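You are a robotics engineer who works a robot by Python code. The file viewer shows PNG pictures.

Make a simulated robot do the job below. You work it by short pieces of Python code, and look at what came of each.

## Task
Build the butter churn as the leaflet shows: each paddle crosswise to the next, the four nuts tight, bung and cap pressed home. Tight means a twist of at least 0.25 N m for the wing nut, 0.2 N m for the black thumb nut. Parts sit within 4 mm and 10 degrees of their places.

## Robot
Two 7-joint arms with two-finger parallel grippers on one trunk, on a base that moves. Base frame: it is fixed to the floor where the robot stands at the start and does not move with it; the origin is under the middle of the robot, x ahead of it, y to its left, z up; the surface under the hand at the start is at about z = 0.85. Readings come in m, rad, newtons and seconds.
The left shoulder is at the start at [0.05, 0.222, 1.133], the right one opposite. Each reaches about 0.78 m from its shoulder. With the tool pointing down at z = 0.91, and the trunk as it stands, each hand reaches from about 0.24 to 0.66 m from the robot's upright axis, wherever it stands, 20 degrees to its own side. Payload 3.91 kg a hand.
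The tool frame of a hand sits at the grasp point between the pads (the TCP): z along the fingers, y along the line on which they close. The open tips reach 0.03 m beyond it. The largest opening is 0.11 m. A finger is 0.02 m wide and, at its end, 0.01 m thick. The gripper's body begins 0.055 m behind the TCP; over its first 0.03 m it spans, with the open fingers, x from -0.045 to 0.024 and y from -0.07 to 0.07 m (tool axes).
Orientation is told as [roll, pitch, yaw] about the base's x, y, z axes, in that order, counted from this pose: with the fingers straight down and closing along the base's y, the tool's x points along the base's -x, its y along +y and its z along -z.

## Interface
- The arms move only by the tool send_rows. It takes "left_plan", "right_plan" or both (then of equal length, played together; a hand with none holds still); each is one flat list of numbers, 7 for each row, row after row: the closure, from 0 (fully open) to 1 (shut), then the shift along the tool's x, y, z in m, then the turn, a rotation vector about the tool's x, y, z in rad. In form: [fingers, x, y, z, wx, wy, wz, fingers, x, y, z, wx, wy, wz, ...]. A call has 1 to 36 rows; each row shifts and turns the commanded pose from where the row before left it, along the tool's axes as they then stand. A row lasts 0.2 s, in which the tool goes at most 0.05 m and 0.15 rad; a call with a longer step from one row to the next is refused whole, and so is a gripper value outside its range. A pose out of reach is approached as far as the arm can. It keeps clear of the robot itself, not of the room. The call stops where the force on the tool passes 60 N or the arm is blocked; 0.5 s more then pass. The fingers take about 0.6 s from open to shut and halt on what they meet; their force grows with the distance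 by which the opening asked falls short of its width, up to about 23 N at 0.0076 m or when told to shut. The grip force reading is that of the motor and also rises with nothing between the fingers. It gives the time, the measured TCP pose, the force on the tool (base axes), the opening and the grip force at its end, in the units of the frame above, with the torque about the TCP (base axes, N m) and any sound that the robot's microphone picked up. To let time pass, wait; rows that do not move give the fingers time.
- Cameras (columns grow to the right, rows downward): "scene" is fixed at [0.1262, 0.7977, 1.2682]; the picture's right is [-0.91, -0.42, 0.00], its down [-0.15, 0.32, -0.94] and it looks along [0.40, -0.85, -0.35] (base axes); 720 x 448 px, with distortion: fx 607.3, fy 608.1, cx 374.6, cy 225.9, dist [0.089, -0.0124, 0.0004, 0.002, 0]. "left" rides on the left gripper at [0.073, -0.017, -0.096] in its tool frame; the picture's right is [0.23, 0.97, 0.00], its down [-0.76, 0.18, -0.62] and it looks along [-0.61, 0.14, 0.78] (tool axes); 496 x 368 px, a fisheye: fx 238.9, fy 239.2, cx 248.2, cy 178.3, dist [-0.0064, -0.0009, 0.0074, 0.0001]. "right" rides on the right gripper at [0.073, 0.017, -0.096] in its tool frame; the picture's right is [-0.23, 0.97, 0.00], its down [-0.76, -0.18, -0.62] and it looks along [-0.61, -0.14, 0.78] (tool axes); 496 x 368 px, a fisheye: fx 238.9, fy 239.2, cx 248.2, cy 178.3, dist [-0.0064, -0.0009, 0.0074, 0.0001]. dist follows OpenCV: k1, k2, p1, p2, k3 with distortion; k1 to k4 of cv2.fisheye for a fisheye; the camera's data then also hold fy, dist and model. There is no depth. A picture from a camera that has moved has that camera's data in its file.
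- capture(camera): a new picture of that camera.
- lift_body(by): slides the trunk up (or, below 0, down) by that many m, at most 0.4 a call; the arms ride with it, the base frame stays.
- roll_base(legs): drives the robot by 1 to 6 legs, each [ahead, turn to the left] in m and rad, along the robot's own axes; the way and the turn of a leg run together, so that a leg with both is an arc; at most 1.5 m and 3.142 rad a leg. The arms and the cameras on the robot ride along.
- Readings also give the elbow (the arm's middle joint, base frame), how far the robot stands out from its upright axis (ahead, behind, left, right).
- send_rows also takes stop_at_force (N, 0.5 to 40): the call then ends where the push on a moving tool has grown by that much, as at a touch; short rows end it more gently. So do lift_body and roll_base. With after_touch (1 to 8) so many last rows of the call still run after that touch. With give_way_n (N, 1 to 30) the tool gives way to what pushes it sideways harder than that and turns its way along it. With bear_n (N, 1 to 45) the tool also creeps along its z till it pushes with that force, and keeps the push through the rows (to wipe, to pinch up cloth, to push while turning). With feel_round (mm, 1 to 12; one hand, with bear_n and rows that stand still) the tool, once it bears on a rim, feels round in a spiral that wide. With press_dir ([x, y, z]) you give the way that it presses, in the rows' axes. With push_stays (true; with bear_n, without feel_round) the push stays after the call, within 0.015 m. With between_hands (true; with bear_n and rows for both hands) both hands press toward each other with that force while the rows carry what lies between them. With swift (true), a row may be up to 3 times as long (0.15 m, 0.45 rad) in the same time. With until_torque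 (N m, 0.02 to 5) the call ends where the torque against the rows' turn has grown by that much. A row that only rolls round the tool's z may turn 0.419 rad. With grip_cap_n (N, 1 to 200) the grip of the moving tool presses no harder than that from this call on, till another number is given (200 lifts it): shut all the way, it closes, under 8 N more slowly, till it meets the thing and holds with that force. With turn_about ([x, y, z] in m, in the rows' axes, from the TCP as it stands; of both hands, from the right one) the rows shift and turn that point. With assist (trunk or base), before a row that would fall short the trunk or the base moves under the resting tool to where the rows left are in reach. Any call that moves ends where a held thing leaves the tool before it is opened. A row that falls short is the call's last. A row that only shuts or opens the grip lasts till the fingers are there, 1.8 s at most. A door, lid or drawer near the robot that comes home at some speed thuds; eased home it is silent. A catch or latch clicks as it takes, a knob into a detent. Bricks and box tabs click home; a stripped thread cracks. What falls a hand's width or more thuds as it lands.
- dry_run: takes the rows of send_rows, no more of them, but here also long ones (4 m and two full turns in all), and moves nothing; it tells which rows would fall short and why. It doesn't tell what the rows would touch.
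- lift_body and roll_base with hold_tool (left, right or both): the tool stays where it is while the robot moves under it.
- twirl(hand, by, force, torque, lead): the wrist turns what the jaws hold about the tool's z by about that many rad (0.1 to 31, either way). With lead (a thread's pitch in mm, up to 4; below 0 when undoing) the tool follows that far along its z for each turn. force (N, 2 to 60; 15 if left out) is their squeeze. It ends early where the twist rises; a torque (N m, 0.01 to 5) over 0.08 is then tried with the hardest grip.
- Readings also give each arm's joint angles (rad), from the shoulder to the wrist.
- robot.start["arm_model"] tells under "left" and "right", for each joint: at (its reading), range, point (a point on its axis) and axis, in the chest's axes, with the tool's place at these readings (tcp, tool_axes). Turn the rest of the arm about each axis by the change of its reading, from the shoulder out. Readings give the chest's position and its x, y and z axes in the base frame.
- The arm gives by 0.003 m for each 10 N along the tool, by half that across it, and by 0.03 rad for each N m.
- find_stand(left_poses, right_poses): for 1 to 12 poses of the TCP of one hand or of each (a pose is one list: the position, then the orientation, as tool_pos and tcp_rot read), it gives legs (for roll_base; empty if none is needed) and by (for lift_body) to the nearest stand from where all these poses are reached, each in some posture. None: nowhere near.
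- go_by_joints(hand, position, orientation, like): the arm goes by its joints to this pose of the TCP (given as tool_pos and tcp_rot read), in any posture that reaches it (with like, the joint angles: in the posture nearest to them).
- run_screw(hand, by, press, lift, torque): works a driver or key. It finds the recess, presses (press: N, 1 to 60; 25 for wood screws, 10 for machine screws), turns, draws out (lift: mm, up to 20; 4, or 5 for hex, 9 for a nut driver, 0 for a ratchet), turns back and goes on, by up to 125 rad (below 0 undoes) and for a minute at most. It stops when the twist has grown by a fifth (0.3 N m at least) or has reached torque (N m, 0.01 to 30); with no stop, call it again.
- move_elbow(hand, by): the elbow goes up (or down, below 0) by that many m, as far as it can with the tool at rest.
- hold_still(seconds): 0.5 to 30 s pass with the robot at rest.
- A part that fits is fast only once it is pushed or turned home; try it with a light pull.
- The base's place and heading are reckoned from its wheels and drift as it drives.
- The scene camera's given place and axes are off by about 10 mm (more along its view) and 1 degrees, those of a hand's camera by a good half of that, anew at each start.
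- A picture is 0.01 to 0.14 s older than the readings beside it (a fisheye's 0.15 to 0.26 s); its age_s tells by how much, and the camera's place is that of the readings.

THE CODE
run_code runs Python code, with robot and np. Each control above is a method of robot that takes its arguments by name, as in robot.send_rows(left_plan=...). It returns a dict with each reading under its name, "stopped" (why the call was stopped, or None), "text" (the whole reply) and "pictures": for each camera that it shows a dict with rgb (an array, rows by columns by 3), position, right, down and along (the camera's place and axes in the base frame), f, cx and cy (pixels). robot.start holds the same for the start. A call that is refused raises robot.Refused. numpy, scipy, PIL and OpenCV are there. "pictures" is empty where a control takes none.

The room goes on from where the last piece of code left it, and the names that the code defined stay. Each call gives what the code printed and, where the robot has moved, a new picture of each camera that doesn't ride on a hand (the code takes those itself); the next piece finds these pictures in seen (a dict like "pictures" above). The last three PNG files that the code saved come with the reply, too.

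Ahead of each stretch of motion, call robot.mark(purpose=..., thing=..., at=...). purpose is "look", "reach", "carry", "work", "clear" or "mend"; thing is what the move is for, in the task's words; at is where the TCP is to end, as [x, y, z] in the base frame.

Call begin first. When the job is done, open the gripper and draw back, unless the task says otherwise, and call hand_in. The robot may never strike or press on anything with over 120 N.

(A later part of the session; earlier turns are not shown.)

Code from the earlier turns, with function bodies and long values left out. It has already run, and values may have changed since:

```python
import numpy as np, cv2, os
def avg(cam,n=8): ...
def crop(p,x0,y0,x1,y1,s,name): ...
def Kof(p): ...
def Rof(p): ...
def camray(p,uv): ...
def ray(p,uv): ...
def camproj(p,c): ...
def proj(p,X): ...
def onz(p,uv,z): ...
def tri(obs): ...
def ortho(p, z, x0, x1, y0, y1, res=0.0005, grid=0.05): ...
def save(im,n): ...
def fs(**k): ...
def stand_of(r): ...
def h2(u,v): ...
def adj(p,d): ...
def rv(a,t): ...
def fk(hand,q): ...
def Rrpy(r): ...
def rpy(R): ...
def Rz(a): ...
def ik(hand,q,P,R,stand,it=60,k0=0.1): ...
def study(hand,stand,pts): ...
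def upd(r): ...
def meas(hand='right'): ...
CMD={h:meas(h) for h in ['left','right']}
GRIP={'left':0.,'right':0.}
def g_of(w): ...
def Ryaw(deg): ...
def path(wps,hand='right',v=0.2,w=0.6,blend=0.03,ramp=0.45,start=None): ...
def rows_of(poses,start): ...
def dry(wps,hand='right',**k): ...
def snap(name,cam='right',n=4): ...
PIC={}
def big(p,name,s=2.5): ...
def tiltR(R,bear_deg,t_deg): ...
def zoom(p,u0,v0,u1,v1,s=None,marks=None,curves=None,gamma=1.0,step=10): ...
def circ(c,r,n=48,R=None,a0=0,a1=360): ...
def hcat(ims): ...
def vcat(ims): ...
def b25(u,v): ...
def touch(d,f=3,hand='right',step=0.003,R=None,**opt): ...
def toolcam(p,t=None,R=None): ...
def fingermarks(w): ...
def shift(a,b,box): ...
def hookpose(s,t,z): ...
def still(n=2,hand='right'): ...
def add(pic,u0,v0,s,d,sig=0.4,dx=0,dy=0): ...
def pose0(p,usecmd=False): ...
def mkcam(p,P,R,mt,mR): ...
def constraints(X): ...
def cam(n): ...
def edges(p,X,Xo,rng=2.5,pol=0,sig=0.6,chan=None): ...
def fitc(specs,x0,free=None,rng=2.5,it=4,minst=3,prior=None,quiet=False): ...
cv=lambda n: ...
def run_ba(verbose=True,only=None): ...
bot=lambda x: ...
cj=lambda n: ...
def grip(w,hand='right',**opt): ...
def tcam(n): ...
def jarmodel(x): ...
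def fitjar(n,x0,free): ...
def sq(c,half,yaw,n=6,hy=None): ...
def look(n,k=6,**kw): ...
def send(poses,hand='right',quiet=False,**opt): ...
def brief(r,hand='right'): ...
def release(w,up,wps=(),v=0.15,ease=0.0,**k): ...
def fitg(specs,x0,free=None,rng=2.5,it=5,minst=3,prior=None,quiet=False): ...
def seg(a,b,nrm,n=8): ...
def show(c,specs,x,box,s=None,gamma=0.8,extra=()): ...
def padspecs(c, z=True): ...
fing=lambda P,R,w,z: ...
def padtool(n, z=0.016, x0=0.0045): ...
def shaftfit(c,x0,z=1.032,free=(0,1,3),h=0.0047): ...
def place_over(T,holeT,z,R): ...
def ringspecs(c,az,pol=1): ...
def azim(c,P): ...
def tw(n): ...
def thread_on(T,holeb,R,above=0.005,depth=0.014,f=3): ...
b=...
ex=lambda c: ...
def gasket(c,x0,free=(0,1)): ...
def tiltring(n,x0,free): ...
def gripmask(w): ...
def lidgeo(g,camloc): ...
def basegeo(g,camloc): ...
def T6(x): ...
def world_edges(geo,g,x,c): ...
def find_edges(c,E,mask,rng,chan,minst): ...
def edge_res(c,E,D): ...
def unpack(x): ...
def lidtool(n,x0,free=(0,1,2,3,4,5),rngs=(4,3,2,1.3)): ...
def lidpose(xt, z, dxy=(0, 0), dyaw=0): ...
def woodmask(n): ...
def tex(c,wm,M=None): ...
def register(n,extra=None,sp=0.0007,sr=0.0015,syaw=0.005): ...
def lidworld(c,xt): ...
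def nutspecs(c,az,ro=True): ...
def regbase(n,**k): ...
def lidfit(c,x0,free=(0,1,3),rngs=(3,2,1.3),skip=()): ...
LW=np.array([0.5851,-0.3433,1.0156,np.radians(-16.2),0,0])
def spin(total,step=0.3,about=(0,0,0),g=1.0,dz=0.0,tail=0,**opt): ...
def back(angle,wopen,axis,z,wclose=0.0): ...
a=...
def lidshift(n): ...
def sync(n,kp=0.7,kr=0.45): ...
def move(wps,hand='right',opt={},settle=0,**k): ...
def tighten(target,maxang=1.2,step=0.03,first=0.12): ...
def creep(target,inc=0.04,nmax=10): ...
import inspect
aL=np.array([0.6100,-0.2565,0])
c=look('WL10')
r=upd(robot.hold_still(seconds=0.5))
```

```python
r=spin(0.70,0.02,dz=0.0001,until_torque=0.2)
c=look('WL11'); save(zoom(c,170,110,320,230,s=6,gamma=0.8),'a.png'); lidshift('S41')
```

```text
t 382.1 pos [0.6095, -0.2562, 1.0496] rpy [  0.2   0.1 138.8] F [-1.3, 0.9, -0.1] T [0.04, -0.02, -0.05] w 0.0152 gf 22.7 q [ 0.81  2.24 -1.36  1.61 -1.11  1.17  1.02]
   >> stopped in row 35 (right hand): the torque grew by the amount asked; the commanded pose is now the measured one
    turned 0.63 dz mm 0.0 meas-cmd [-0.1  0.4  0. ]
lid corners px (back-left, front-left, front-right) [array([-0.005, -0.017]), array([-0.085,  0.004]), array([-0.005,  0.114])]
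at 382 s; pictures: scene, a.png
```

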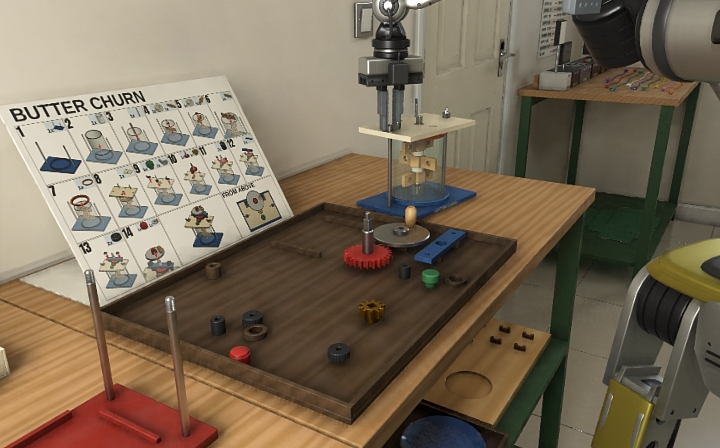

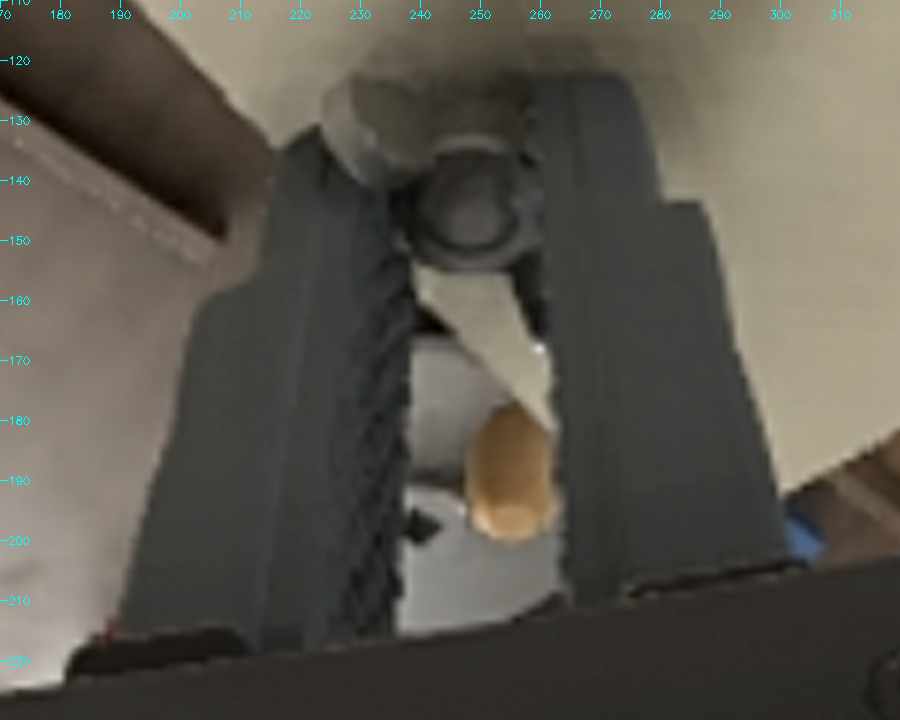

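```python
r=creep(0.35,0.025,10)
```

```text
t 382.8 pos [0.6095, -0.2562, 1.0495] rpy [  0.1   0.1 138.3] F [-0.6, 0.4, 0.9] T [0.0, 0.03, 0.29] w 0.015 gf 22.8 q [ 0.81  2.24 -1.36  1.61 -1.11  1.17  1.03]
    turned 0.01 dz mm -0.1 meas-cmd [-0.1  0.5 -0.1]
t 383.5 pos [0.6095, -0.2562, 1.0495] rpy [  0.1   0.1 136.9] F [-0.1, 1.1, 0.1] T [0.02, 0.04, 0.28] w 0.0152 gf 22.9 q [ 0.81  2.25 -1.36  1.61 -1.1   1.16  1.06]
    turned 0.03 dz mm 0.0 meas-cmd [-0.1  0.5 -0.1]
t 384.2 pos [0.6095, -0.2562, 1.0495] rpy [  0.1   0.1 135.4] F [1.0, 0.0, -1.2] T [-0.03, 0.06, 0.3] w 0.0152 gf 23.0 q [ 0.8   2.25 -1.36  1.61 -1.1   1.16  1.08]
    turned 0.02 dz mm 0.0 meas-cmd [-0.1  0.5 -0.1]
t 384.9 pos [0.6095, -0.2562, 1.0495] rpy [ -0.1   0.1 134. ] F [0.3, -1.1, -0.1] T [0.0, 0.06, 0.33] w 0.0152 gf 23.3 q [ 0.8   2.25 -1.36  1.61 -1.1   1.16  1.1 ]
    turned 0.02 dz mm 0.0 meas-cmd [-0.1  0.5 -0.1]
t 385.6 pos [0.6095, -0.2562, 1.0495] rpy [  0.1   0.1 132.3] F [-0.4, -0.3, -0.3] T [0.0, 0.04, 0.29] w 0.0153 gf 23.2 q [ 0.79  2.25 -1.36  1.61 -1.09  1.16  1.13]
    turned 0.03 dz mm 0.0 meas-cmd [-0.1  0.5 -0.1]
t 386.3 pos [0.6095, -0.2562, 1.0495] rpy [  0.1   0.1 131. ] F [0.4, -0.2, 0.3] T [0.0, 0.06, 0.35] w 0.0153 gf 22.6 q [ 0.79  2.25 -1.36  1.61 -1.09  1.15  1.15]
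    turned 0.02 dz mm 0.0 meas-cmd [-0.1  0.5 -0.1]
at 386 s; pictures: scene
```

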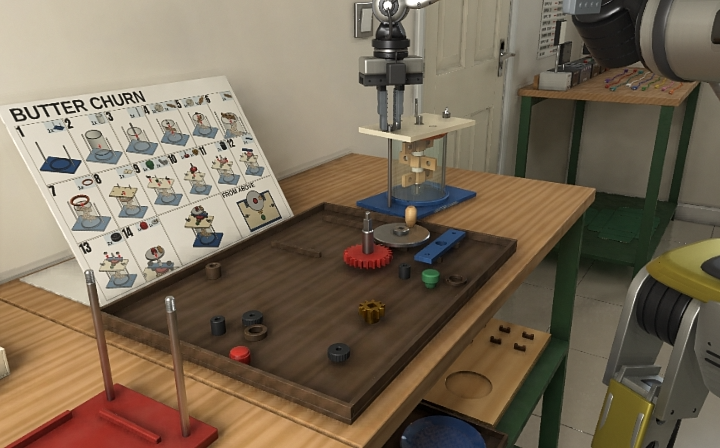

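```python
r=spin(0.33,0.04,tail=1)
print(r['text'][:700])
lidshift('S42')
```

```text
t 388.6 pos [0.6095, -0.2562, 1.0495] rpy [  0.    0.1 112.5] F [1.0, 0.0, -0.3] T [0.01, 0.04, 0.54] w 0.0158 gf 23.6 q [ 0.72  2.26 -1.35  1.61 -1.04  1.12  1.45]
    turned 0.3 dz mm 0.0 meas-cmd [-0.1  0.5 -0.1]
t: 388.6
left_tool_pos: [0.1306, 0.4473, 1.2765]
left_tcp_rot: [-0.005, -0.001, 0.983]
left_force: [-0.9, -0.4, 0.0]
left_wrist_torque: [0.0, -0.01, 0.04]
left_grip_width: 0.1101
left_grasp_force: 0.1
left_joint angles: [2.157, 0.524, -1.62, 1.419, -1.093, 1.878, -2.178]
left_elbow: [-0.1383, 0.4227, 1.3701]
right_tool_pos: [0.6095, -0.2562, 1.0495]
right_tcp_rot: [0.0, 0.001, 1.963]
right_force: [1.0, 0.0, -0.3]
right_wrist_torque: [0.01, 0.04, 0.54]
right_grip_width: 0.0158
right_grasp_force: 23.6
right_joint angles: [0.721, 2.257, -1.346, 1.614, -1.038, 1.115, 1.45]
right_elbow: [0.3497, -0.3107, 1.3558]
right joints allow a turn about the tool's z of: [2.967, -4.538]
trunk travel left (d
lid corners px (back-left, front-left, front-right) [array([-0.042,  0.   ]), array([-0.074,  0.122]), array([-0.016,  0.107])]
at 389 s; pictures: scene
```

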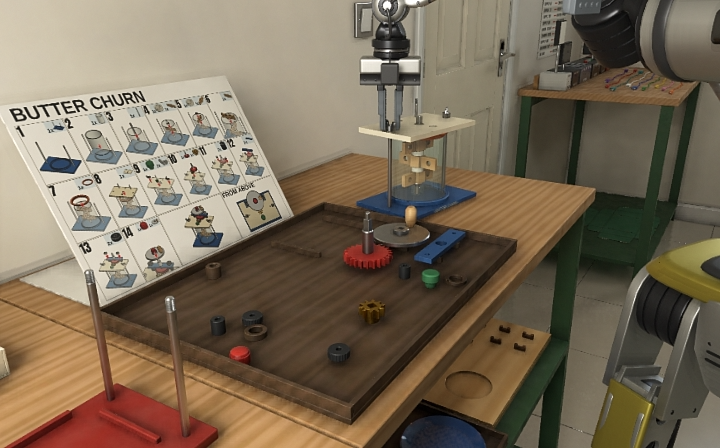

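```python
robot.mark(purpose='reach',thing='right wing nut',at=[0.560,-0.430,1.049])
P,R=CMD['right']; aR=np.array([0.5602,-0.4297,0])
r=release(0.04,0.042,wps=[(np.array([0.585,-0.343,1.098]),Ryaw(105)),(aR+[0,0,1.088],Ryaw(97)),(aR+[0,0,1.088],Ryaw(97),None,0.001)],v=0.15)
r=send([(CMD['right'][0],CMD['right'][1],GRIP['right'])])
c=look('WR9')
save(zoom(c,200,70,300,170,s=8,gamma=0.8,curves=[proj(c,circ([0.5602,-0.4297,1.026],0.008)),proj(c,circ([0.5602,-0.4297,1.028],0.003)),proj(c,[[0.5602+t*np.cos(np.radians(97)),-0.4297+t*np.sin(np.radians(97)),1.036] for t in np.linspace(-0.021,0.021,15)])]),'a.png')
save(zoom(c,0,0,496,368,s=2,gamma=0.8,step=40),'b.png')
```

```text
t 391.6 pos [0.5599, -0.4293, 1.0882] rpy [-0.2 -0.1 97.5] F [0.0, -0.3, 0.5] T [0.03, -0.01, 0.0] w 0.0397 gf 0.1 q [ 0.92  2.42 -1.61  1.28 -0.94  1.28  1.17]    meas-cmd mm [-0.3  0.4  0.2] deg [ 0.09 -0.22  0.46]
t 391.9 pos [0.5597, -0.4293, 1.0883] rpy [-0.2  0.1 97.5] F [0.7, -1.1, -0.3] T [-0.04, 0.01, 0.01] w 0.0397 gf 0.1 q [ 0.92  2.42 -1.61  1.28 -0.94  1.28  1.17]    meas-cmd mm [-0.5  0.4  0.3] deg [-0.03 -0.23  0.46]
at 392 s; pictures: scene, a.png, b.png
```

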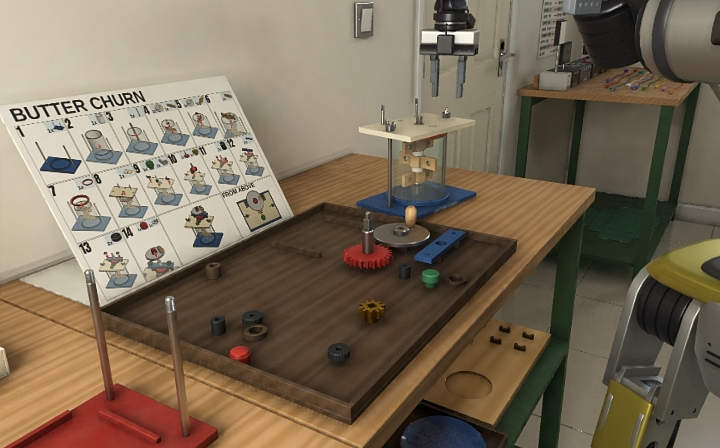

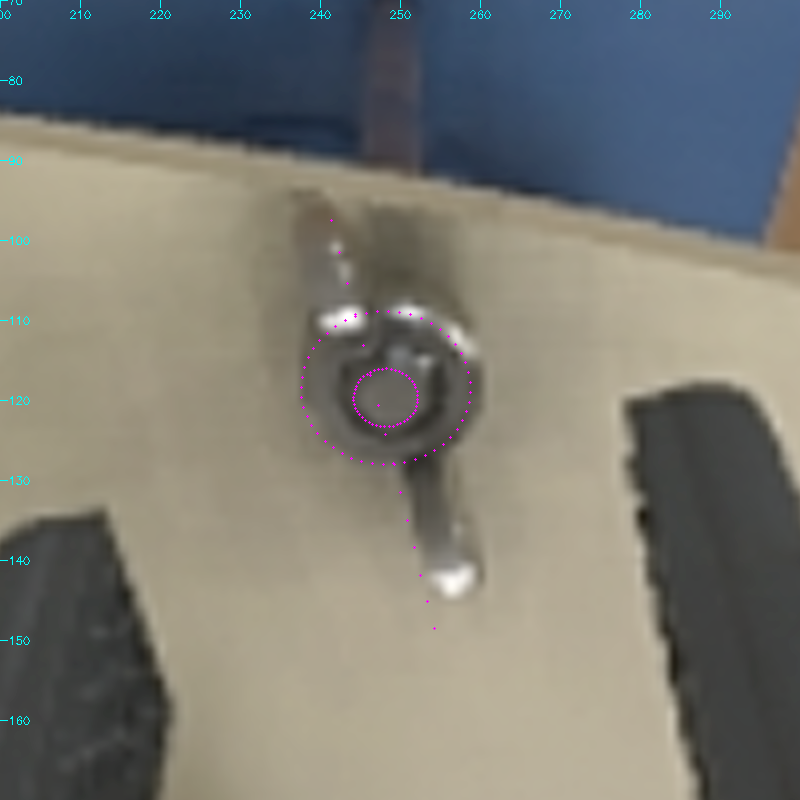

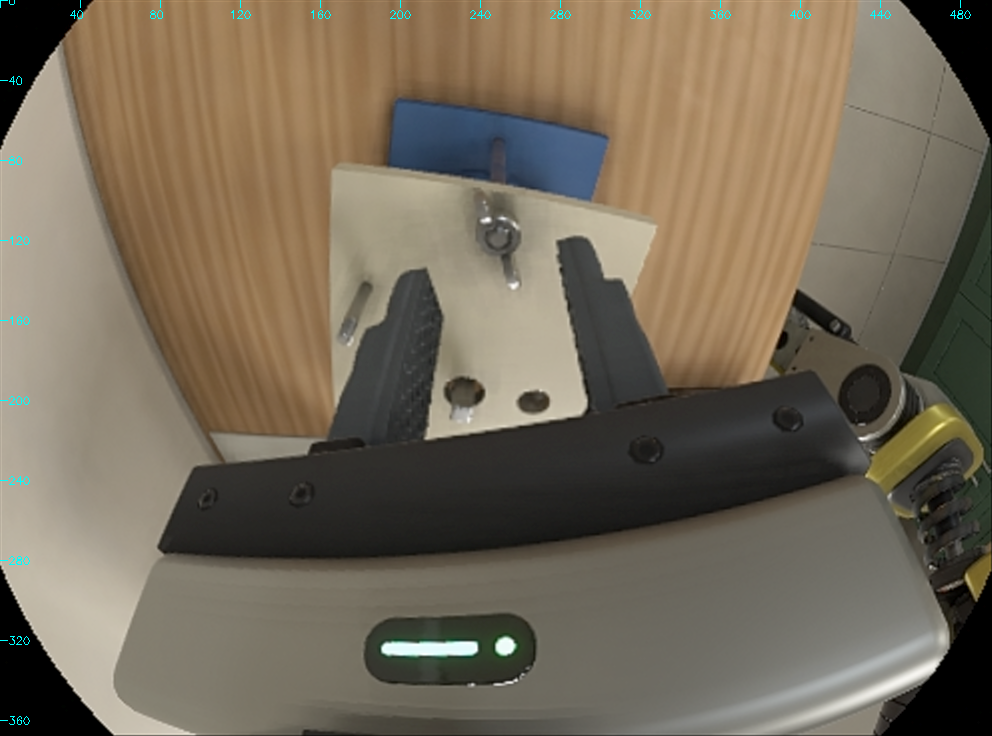

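```python
aR=np.array([0.5596,-0.4297,0])
move([(aR+[0,0,1.0495],Ryaw(88),0.030)],v=0.1,ramp=0.3)
grip(0.0)
robot.mark(purpose='work',thing='right wing nut',at=[0.5596,-0.4297,1.0495])
r=spin(0.12,0.04,tail=1)
if r['right_wrist_torque'][2]<0.33: r=creep(0.33,0.025,9)
c=look('WR10'); save(zoom(c,170,110,320,230,s=6,gamma=0.8),'a.png')
```

```text
t 393.3 pos [0.5603, -0.4302, 1.0485] rpy [-0.1  0.2 87.8] F [-0.4, 0.0, -0.1] T [0.0, -0.01, 0.01] w 0.0297 gf 0.0 q [ 0.96  2.38 -1.71  1.3  -0.96  1.18  1.35]    meas-cmd mm [ 0.7 -0.5 -1. ] deg [-0.23 -0.11 -0.17]
t 393.9 pos [0.5599, -0.4302, 1.0484] rpy [-0.1  0.2 87.7] F [-0.9, 0.3, 0.3] T [0.01, -0.01, -0.05] w 0.015 gf 23.3 q [ 0.96  2.38 -1.71  1.3  -0.95  1.18  1.35]    meas-cmd mm [ 0.3 -0.5 -1.1] deg [-0.23 -0.11 -0.28]
t 394.8 pos [0.56, -0.4301, 1.0484] rpy [ 0.1  0.2 81.5] F [-0.6, -0.7, 0.3] T [-0.04, 0.0, 0.16] w 0.0149 gf 23.0 q [ 0.94  2.38 -1.72  1.3  -0.93  1.17  1.45]
    turned 0.1 dz mm 0.0 meas-cmd [ 0.4 -0.4 -1.1]
t 395.5 pos [0.56, -0.43, 1.0484] rpy [ 0.   0.2 80.2] F [0.1, 0.7, 0.5] T [0.0, -0.01, 0.18] w 0.0149 gf 23.1 q [ 0.93  2.38 -1.72  1.3  -0.92  1.17  1.47]
    turned 0.02 dz mm 0.0 meas-cmd [ 0.4 -0.3 -1.1]
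t 396.2 pos [0.56, -0.43, 1.0484] rpy [ 0.1  0.2 78.4] F [0.6, 0.6, 0.9] T [-0.02, -0.02, 0.26] w 0.015 gf 23.1 q [ 0.92  2.37 -1.72  1.3  -0.92  1.17  1.5 ]
    turned 0.03 dz mm 0.0 meas-cmd [ 0.4 -0.3 -1.1]
t 396.9 pos [0.56, -0.4302, 1.0484] rpy [ 0.1  0.2 77.1] F [-2.1, 1.4, 0.0] T [0.01, -0.05, 0.26] w 0.0155 gf 23.1 q [ 0.92  2.37 -1.72  1.29 -0.91  1.17  1.52]
    turned 0.02 dz mm 0.0 meas-cmd [ 0.4 -0.5 -1.1]
t 397.6 pos [0.5599, -0.4303, 1.0484] rpy [ 0.1  0.1 76. ] F [-0.1, 0.4, 0.8] T [-0.02, 0.01, 0.36] w 0.0156 gf 22.5 q [ 0.92  2.37 -1.72  1.29 -0.91  1.16  1.54]
    turned 0.02 dz mm 0.0 meas-cmd [ 0.3 -0.6 -1.1]
at 398 s; pictures: scene, a.png
```

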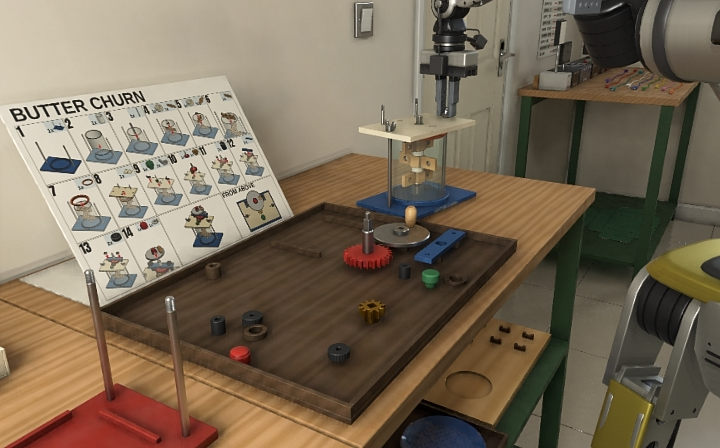

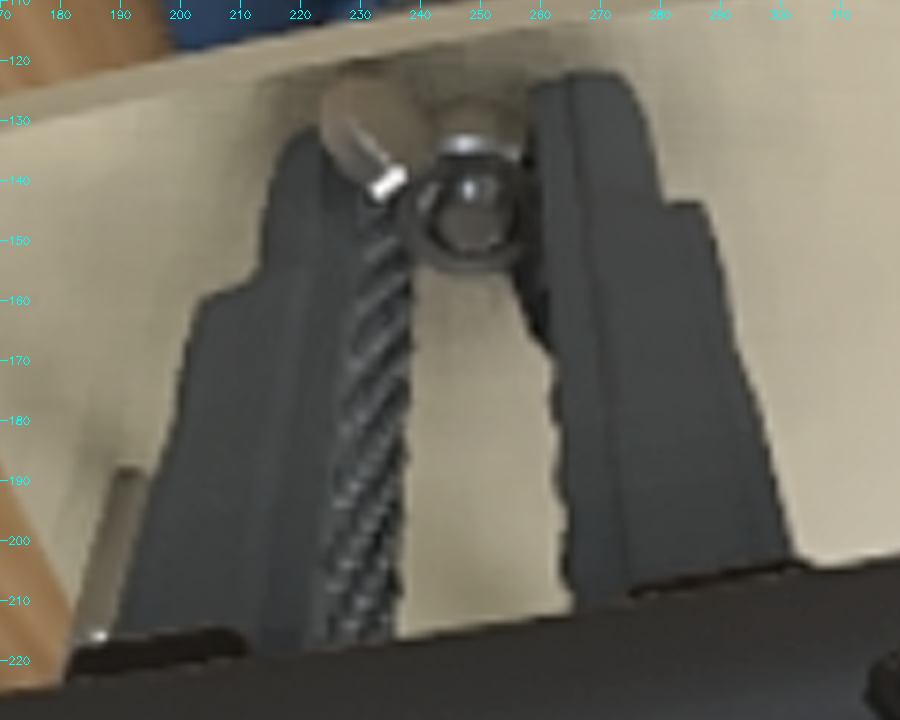

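```python
snap('S43','scene',12); cs=cam('S43')
save(zoom(cs,335,195,475,335,s=7,gamma=0.7),'a.png')
# which hand pictures show the bung closest
def best(X,k=6):
    o=[]
    for n,p in PIC.items():
        try:
            if p['model']!='fisheye' or p.get('tcp') is None: continue
            c=cam(n); uv=proj(c,X)[0]; d=np.linalg.norm(c['position']-X)
            if (np.array(X)-c['position'])@c['along']>0 and 20<uv[0]<476 and 10<uv[1]<215: o.append((round(d,3),n,np.round(uv)))
        except Exception as e: pass
    return sorted(o,key=lambda a:a[0])[:k]
for nm,X in [('bung',[0.4068,0.0318,0.87]),('pinion',[0.4392,0.1592,0.87]),('gear',[0.525,0.003,0.88]),('crank',[0.5168,-0.1055,0.88]),('cap',[0.5348,0.313,0.865])]:
    print(nm,best(np.array(X),8))
```

```text
bung [(np.float64(0.165), 'W2', array([289., 187.])), (np.float64(0.193), 'W1', array([285., 159.])), (np.float64(0.226), 'N1', array([296., 208.])), (np.float64(0.384), 'C1a', array([101.,  17.])), (np.float64(0.384), 'C1', array([102.,  18.])), (np.float64(0.41), 'C2', array([148., 146.])), (np.float64(0.433), 'R0', array([361., 108.])), (np.float64(0.452), 'K3', array([100., 215.]))]
pinion [(np.float64(0.131), 'N2', array([323.,  74.])), (np.float64(0.16), 'X2', array([330., 164.])), (np.float64(0.161), 'N1', array([308.,  61.])), (np.float64(0.177), 'G2', array([105., 157.])), (np.float64(0.193), 'X1', array([311., 150.])), (np.float64(0.203), 'G1', array([127., 131.])), (np.float64(0.247), 'T1', array([321., 202.])), (np.float64(0.31), 'P2', array([ 26., 197.]))]
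gear [(np.float64(0.2), 'L2', array([29., 13.])), (np.float64(0.205), 'L3', array([37., 12.])), (np.float64(0.212), 'W2', array([435., 185.])), (np.float64(0.234), 'W1', array([415., 162.])), (np.float64(0.242), 'L1', array([73., 14.])), (np.float64(0.267), 'N1', array([409., 205.])), (np.float64(0.365), 'C2', array([219., 143.])), (np.float64(0.409), 'WL10', array([ 83., 148.]))]
crank [(np.float64(0.257), 'L3', array([ 21., 130.])), (np.float64(0.288), 'L1', array([ 52., 114.])), (np.float64(0.326), 'C1a', array([204.,  69.])), (np.float64(0.326), 'C1', array([204.,  70.])), (np.float64(0.338), 'N6', array([381., 109.])), (np.float64(0.339), 'N8', array([380., 110.])), (np.float64(0.339), 'N9', array([380., 107.])), (np.float64(0.34), 'N5', array([379., 107.]))]
cap [(np.float64(0.141), 'Q2', array([299.,  39.])), (np.float64(0.146), 'O2', array([185., 125.])), (np.float64(0.173), 'O1', array([204., 101.])), (np.float64(0.176), 'Q1', array([291.,  33.])), (np.float64(0.183), 'T2', array([431.,  34.])), (np.float64(0.211), 'T1', array([405.,  27.])), (np.float64(0.246), 'J1', array([132.,  81.])), (np.float64(0.246), 'J2', array([134.,  81.]))]
at 398 s; pictures: a.png
```

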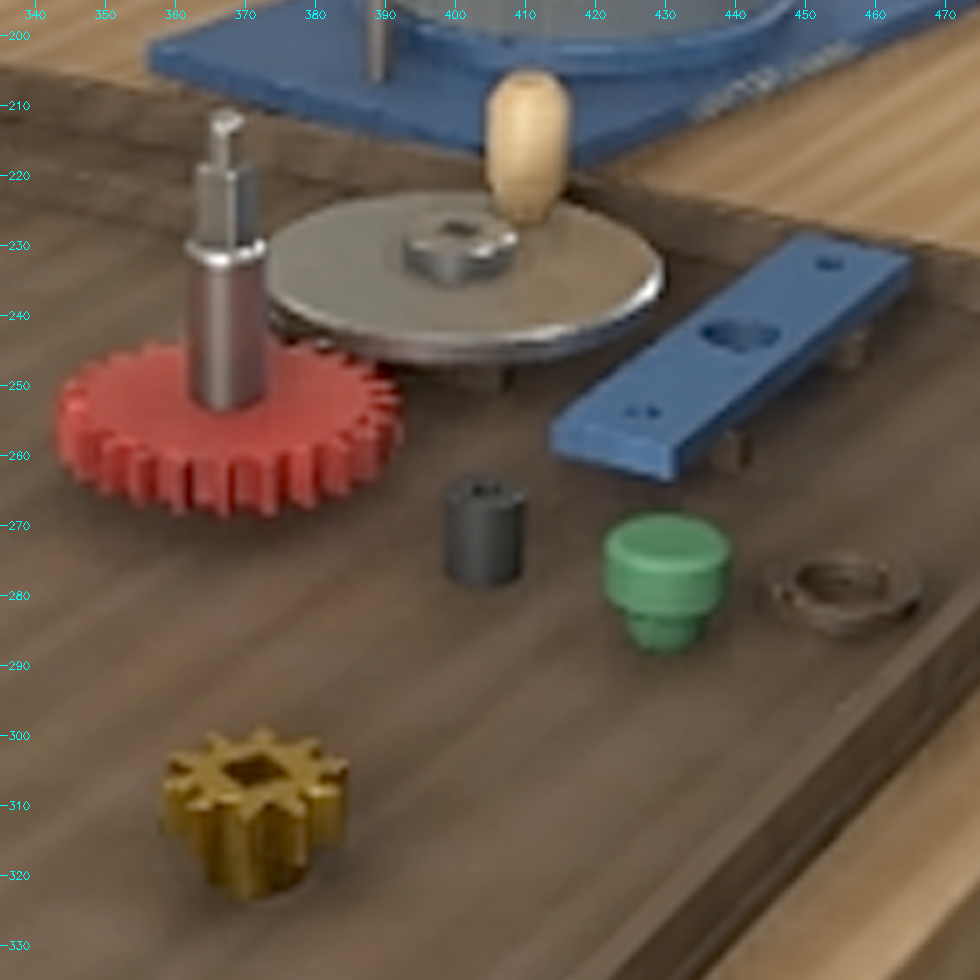

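```python
snap('S44','scene',24); cs=cam('S44')
save(zoom(cs,85,140,280,305,s=5.6,gamma=1.0,step=20),'a.png')
print(list(PIC.keys()))
```

```text
['R0', 'A1', 'A2', 'A3', 'A4', 'A5', 'A6', 'A7', 'A8', 'A9', 'A10', 'B1', 'B2', 'C1a', 'C1', 'C2', 'C3', 'S2', 'S', 'J1', 'J2', 'J3', 'J4', 'J5', 'S3', 'K1', 'K2', 'S4', 'K3', 'K4', 'S5', 'K5', 'S6', 'K6', 'S7', 'K7', 'P1', 'S8', 'P2', 'P3', 'P4', 'S9', 'P5', 'S10', 'W1', 'W2', 'W3', 'W4', 'S11', 'Q1', 'Q2', 'Q3', 'Q4', 'S12', 'X1', 'X2', 'X3', 'T1', 'S13', 'T2', 'T3', 'T4', 'S14', 'G1', 'G2', 'G3', 'S15', 'S16', 'G4', 'S17', 'G5', 'G6', 'L1', 'L2', 'L3', 'L4', 'S18', 'L5', 'L6', 'S19', 'M1', 'N1', 'N2', 'N3', 'N4', 'S20', 'N5', 'S21', 'N6', 'S22', 'N7', 'S23', 'N8', 'S24', 'N9', 'S25', 'S26', 'O1', 'O2', 'O3', 'O4', 'O5', 'O6', 'O7', 'O8', 'S27', 'S28', 'O9', 'O10', 'S29', 'O11', 'S30', 'WL9', 'WL10', 'S40', 'WL11', 'S41', 'S42', 'WR9', 'WR10', 'S43', 'S44']
at 398 s; pictures: a.png
```

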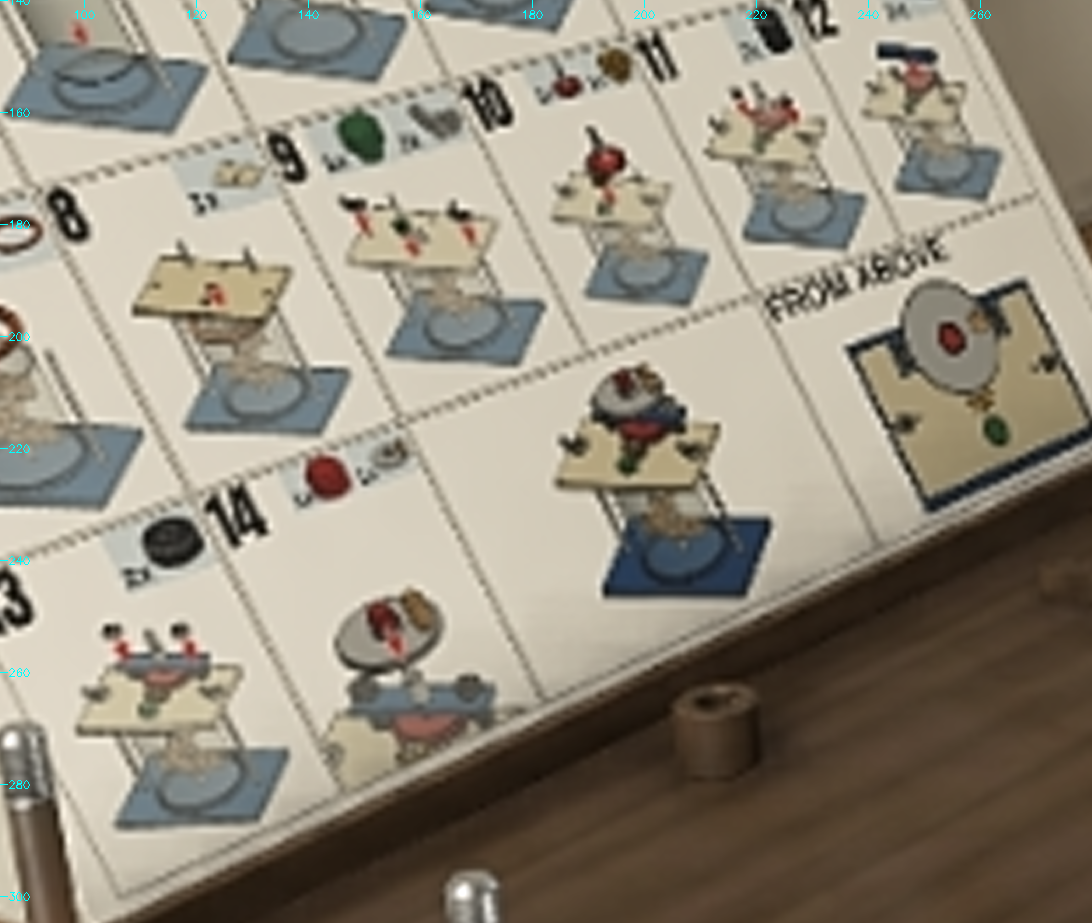

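```python
Bg=np.array([0.4068,0.0318,0.878])
def relpath(w,up,wps,v=0.2,ease=0.0,**k):
    P,R=CMD['right']; P=P+[0,0,ease]; g0=GRIP['right']; GRIP['right']=g_of(w)
    ps=[(P,R,g_of(w)),(P,R,g_of(w))]+path([(P+[0,0,up],R,None,0.13)]+list(wps),start=(P,R),v=v,**k); GRIP['right']=g0
    return ps
def dryp(ps):
    r=robot.dry_run(right_plan=rows_of(ps[:36],CMD['right'])); print(len(ps),'rows;',r['text'][:600])
ps=relpath(0.04,0.04,[(np.array([0.53,-0.25,1.09]),Ryaw(120)),(np.array([0.45,-0.05,1.01]),Ryaw(160),0.05),(Bg+[0,0,0.075],Ryaw(176),0.05),(Bg+[0,0,0.055],Ryaw(176),0.05,0.1)],v=0.22)
dryp(ps)
```

```text
23 rows; every row is in reach
at 398 s; pictures: scene
```

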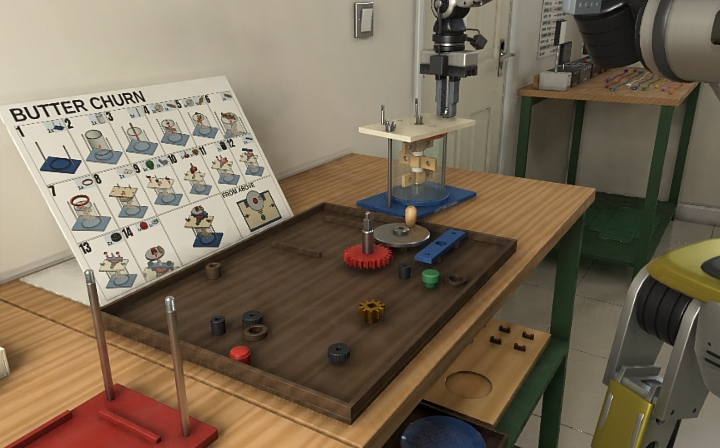

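```python
robot.mark(purpose='reach',thing='green bung',at=[0.4068,0.0318,0.90])
r=send(ps+[ps[-1]]*2)
c=look('U1')
save(zoom(c,190,60,320,190,s=7,gamma=0.8,curves=[proj(c,circ(Bg,0.013))]),'a.png')
save(zoom(c,0,0,496,368,s=2,gamma=0.8,step=40),'b.png')
```

```text
t 403.0 pos [0.4128, 0.0351, 0.9331] rpy [  0.1   0.1 175.2] F [-0.9, -0.1, 0.3] T [0.0, 0.0, 0.02] w 0.0503 gf 0.1 q [ 0.38  1.57 -0.83  2.39 -1.9   1.27  1.93]    meas-cmd mm [6.  3.3 0.1] deg [-0.07 -0.11 -0.85]
at 403 s; pictures: scene, a.png, b.png
```

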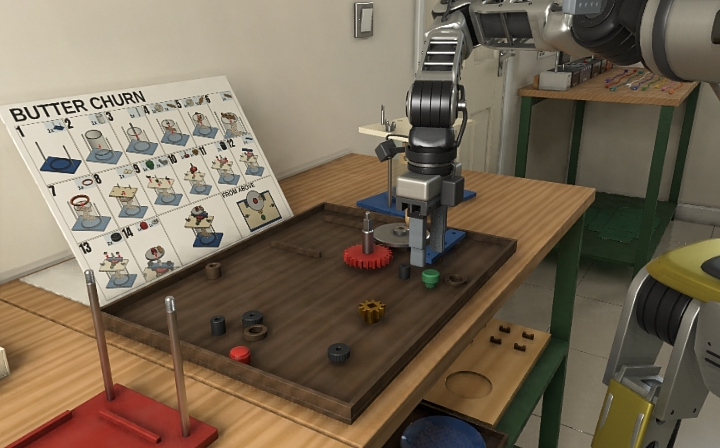

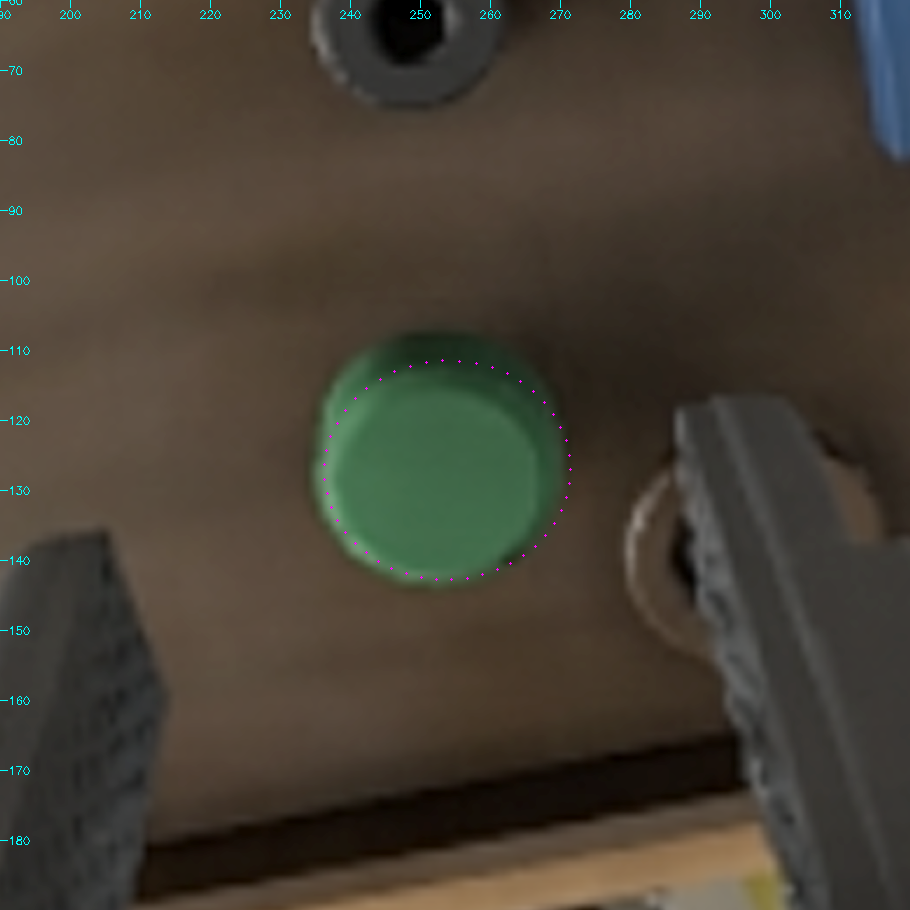

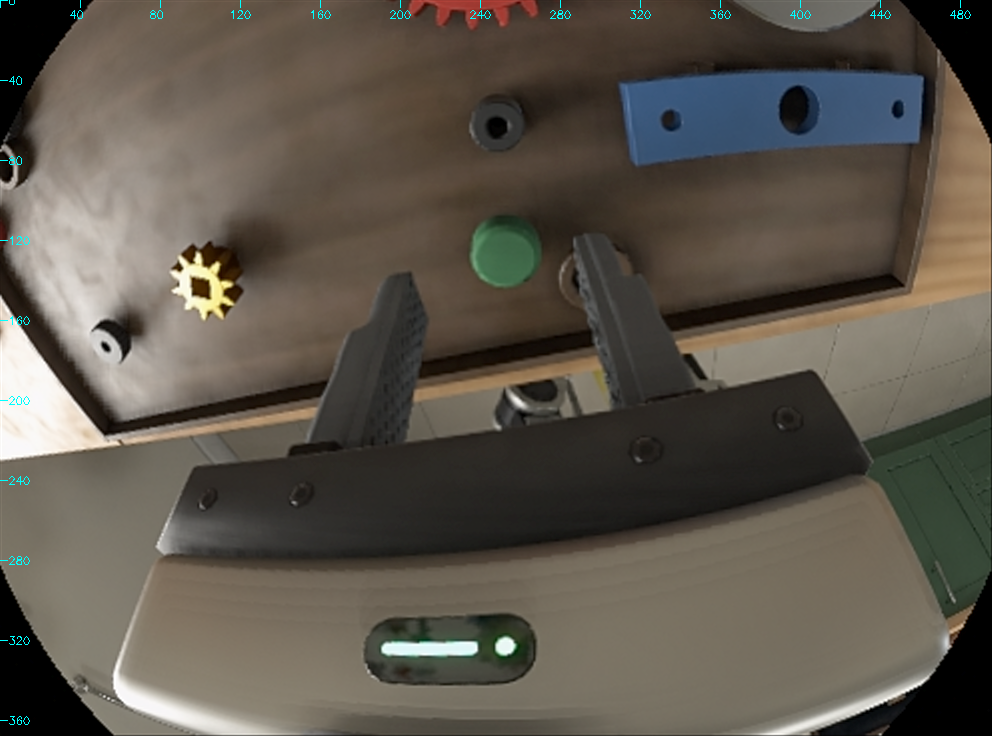

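```python
def bungspecs(c,X):
    az=azim(c,X)
    # x: cx,cy,ztop(chamfer bottom),r,zbottom of head
    return [(c,lambda x,dr:circ([x[0],x[1],x[2]],x[3]+dr,30,None,az+95,az+265),-1,1),(c,lambda x,dr:circ([x[0],x[1],x[4]],x[3]+dr,24,None,az-85,az+85),-1,1)]
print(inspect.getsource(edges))
sp=bungspecs(c,Bg)
x=fitg(sp,[Bg[0],Bg[1]+0.001,0.8765,0.013,0.866],free=[0,1,3,4],rng=2.5)
cs=cam('S44'); sps=bungspecs(cs,Bg)
a=show(c,sp,x,(222,95,282,155),s=10); b=show(cs,sps,x,(415,262,445,292),s=20,extra=[circ([x[0],x[1],0.856],0.0075),circ([x[0],x[1],0.878],0.0115)])
save(hcat([a,b]),'a.png')
```

```text
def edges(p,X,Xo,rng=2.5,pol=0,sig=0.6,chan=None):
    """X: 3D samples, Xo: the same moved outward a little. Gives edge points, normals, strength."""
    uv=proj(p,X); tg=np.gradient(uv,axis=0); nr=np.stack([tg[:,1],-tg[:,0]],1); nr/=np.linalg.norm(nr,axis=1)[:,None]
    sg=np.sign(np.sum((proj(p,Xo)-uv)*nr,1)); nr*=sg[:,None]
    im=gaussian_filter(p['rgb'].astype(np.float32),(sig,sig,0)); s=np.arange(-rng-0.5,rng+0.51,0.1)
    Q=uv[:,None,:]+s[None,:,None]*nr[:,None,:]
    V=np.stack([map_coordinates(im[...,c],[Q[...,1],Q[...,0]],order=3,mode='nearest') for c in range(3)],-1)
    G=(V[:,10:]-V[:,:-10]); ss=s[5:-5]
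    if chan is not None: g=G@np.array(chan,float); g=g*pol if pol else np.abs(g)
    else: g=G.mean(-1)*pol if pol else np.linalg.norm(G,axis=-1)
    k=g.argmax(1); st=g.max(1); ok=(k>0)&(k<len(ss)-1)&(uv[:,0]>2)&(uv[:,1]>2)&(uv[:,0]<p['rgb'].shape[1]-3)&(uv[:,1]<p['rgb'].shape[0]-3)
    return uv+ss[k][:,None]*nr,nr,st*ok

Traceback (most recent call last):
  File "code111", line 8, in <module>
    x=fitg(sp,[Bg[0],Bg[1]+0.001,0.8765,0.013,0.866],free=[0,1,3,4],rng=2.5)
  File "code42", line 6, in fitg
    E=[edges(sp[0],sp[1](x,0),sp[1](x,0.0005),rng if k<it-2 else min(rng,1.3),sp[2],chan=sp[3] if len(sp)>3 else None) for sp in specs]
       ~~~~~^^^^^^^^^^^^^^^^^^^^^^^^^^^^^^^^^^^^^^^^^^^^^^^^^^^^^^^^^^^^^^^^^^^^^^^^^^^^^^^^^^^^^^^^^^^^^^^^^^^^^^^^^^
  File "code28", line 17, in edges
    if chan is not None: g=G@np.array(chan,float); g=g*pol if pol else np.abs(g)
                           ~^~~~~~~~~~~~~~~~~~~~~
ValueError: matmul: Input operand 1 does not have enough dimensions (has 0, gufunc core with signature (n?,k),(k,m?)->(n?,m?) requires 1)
at 403 s; pictures: none, as the robot has not moved
```

```python
GRN=[-1,1.3,-0.3]
def bungspecs(c,X,ch=GRN):
    az=azim(c,X)
    return [(c,lambda x,dr:circ([x[0],x[1],x[2]],x[3]+dr,30,None,az+95,az+265),-1,ch),(c,lambda x,dr:circ([x[0],x[1],x[4]],x[3]+dr,24,None,az-85,az+85),-1,ch)]
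sp=bungspecs(c,Bg)
x=fitg(sp,[Bg[0],Bg[1]+0.001,0.8765,0.013,0.866],free=[0,1,3,4],rng=2.5,minst=1.5)
cs=cam('S44'); sps=bungspecs(cs,Bg)
a=show(c,sp,x,(222,95,282,155),s=10); b=show(cs,sps,x,(415,262,445,292),s=20,extra=[circ([x[0],x[1],0.856],0.0075),circ([x[0],x[1],0.878],0.0115)])
save(hcat([a,b]),'a.png')
```

```text
fit [0.406  0.033  0.8765 0.0131 0.8668] n 54 med px 0.11
at 403 s; pictures: a.png
```

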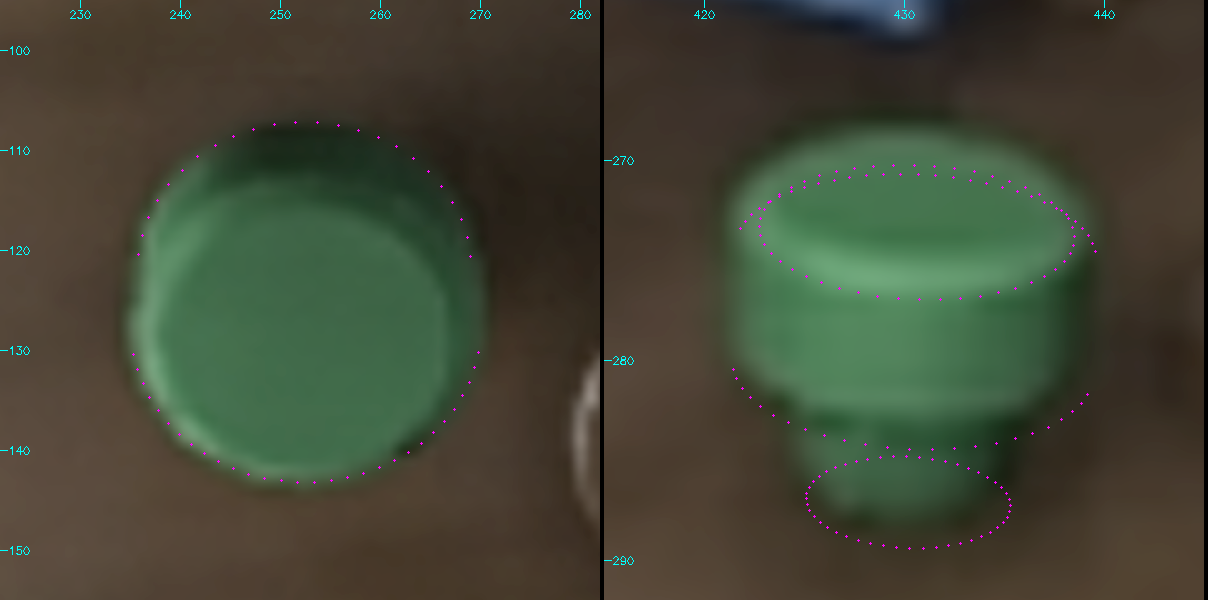

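```python
sp2=sp+bungspecs(cam('W1'),Bg)+bungspecs(cam('W2'),Bg)
x2=fitg(sp2,x,rng=2.5,minst=1.5)
x3=fitg(sp+sps,x2,rng=2.0,minst=1.5)
ims=[]
for n in['W1','W2']:
    cc=cam(n); uv=proj(cc,Bg)[0]; ims.append(show(cc,bungspecs(cc,Bg),x2,(uv[0]-30,uv[1]-30,uv[0]+30,uv[1]+30),s=7))
ims.append(show(cs,sps,x3,(415,262,445,292),s=14,extra=[circ([x3[0],x3[1],0.856],0.006)]))
save(hcat(ims),'a.png')
```

```text
fit [0.4074 0.0327 0.8788 0.013  0.8705] n 92 med px 0.26
fit [0.4071 0.0327 0.8793 0.0127 0.8687] n 108 med px 0.19
at 403 s; pictures: a.png
```

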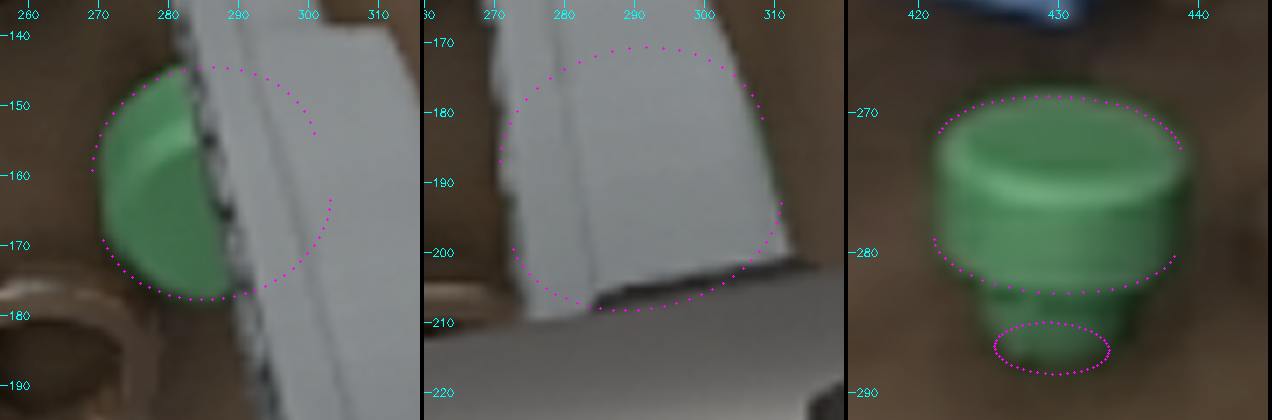

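```python
Bg=np.array([0.4070,0.0328,0.881])
move([(np.array([Bg[0],Bg[1],0.915]),Ryaw(176),0.044),(np.array([Bg[0],Bg[1],0.901]),Ryaw(176),0.040)],v=0.08,ramp=0.3)
grip(0.0)
P,R=CMD['right']; send([(P,R,1.0)])
c=look('U2'); t=tw('U2')
X0=np.array([0,0,-0.0215]); sp=bungspecs(t,X0)
sp=[(t,lambda x,dr:circ([x[0],x[1],x[2]],x[3]+dr,14,None,230,310),-1,GRN),(t,lambda x,dr:circ([x[0],x[1],x[4]],x[3]+dr,14,None,45,135),-1,GRN)]
xt=fitg(sp,[0,0,-0.0215,0.013,-0.0325],free=[1,4],rng=3,minst=1.5)
save(show(t,sp,xt,(200,115,300,195),s=9,extra=[circ([xt[0],xt[1],-0.02],0.0112)]),'a.png')
```

```text
t 404.2 pos [0.4083, 0.0317, 0.9003] rpy [  0.1   0.  175.7] F [-0.2, -0.1, 0.3] T [-0.03, 0.0, 0.0] w 0.0397 gf 0.0 q [ 0.32  1.51 -0.88  2.35 -2.02  1.23  1.95]    meas-cmd mm [ 1.3 -1.1 -0.7] deg [-0.11  0.01 -0.27]
t 404.8 pos [0.408, 0.0316, 0.9002] rpy [  0.1  -0.1 176.4] F [-0.2, -0.4, 0.0] T [0.0, -0.02, 0.0] w 0.0248 gf 23.1 q [ 0.32  1.51 -0.88  2.35 -2.02  1.23  1.94]    meas-cmd mm [ 1.  -1.2 -0.8] deg [-0.05  0.06  0.36]
t 405.1 pos [0.4079, 0.0317, 0.9002] rpy [  0.1   0.  176.2] F [-0.2, -0.3, 1.0] T [-0.01, 0.0, -0.01] w 0.0248 gf 23.1 q [ 0.32  1.51 -0.88  2.35 -2.02  1.23  1.94]    meas-cmd mm [ 0.9 -1.1 -0.8] deg [-0.06  0.    0.24]
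fit [ 0.      0.     -0.0215  0.013  -0.0315] n 28 med px 0.15
at 405 s; pictures: scene, a.png
```

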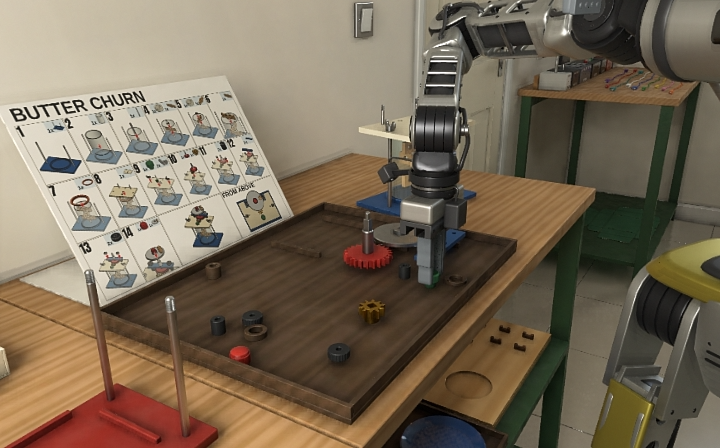

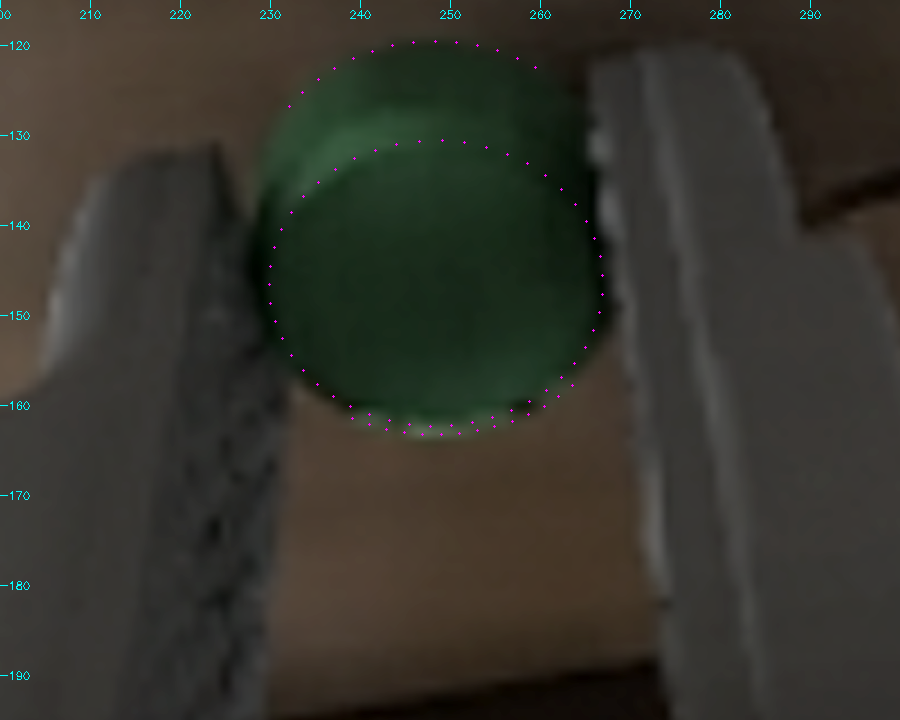

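```python
RL=Rz(LW[3]); Lv=RL[:,1]; Wv=RL[:,0]
def lidpt(x,y,z=0,L=None):
    L=LW if L is None else L
    return L[:3]+Rz(L[3])@np.array([x,y,z])
Hb=lidpt(-0.036,0); print(Hb)
Rb=Ryaw(164)
robot.mark(purpose='carry',thing='green bung',at=[float(Hb[0]),float(Hb[1]),1.048])
P,R=CMD['right']
hov=Hb+Lv*0.034+[0,0,0.0445+0.014]
wps=[(P+[0,0,0.04],R,None,0.13),(np.array([0.44,-0.04,1.03]),Ryaw(173)),(np.array([0.52,-0.20,1.095]),Ryaw(167)),(hov+Lv*0.02+[0,0,0.016],Rb),(hov,Rb,None,0.08)]
ps=path(wps,v=0.22); dryp(ps)
r=send(ps+[ps[-1]]*2)
c=look('U3')
L1=lidfit(c,LW)
save(zoom(c,190,50,370,200,s=6,gamma=0.9,curves=[proj(c,circ(lidpt(-0.036,0,0,L1),0.00825)),proj(c,circ(lidpt(0,0,0,L1),0.010))]),'a.png')
save(zoom(c,0,0,496,368,s=2,gamma=0.8,step=40),'b.png')
```

```text
[ 0.5505 -0.3333  1.0156]
16 rows; every row is in reach
t 408.8 pos [0.5597, -0.3006, 1.0728] rpy [  0.    0.  164.1] F [-0.2, -0.6, -0.6] T [0.0, -0.02, 0.0] w 0.0248 gf 22.7 q [ 0.93  2.44 -1.44  1.72 -1.12  1.22  0.48]    meas-cmd mm [-0.3  0.  -1.3] deg [0.  0.  0.1]
lid [ 0.5855 -0.343   1.0156] [-16.28   0.     0.  ] n 106 med 0.2
at 409 s; pictures: scene, a.png, b.png
```

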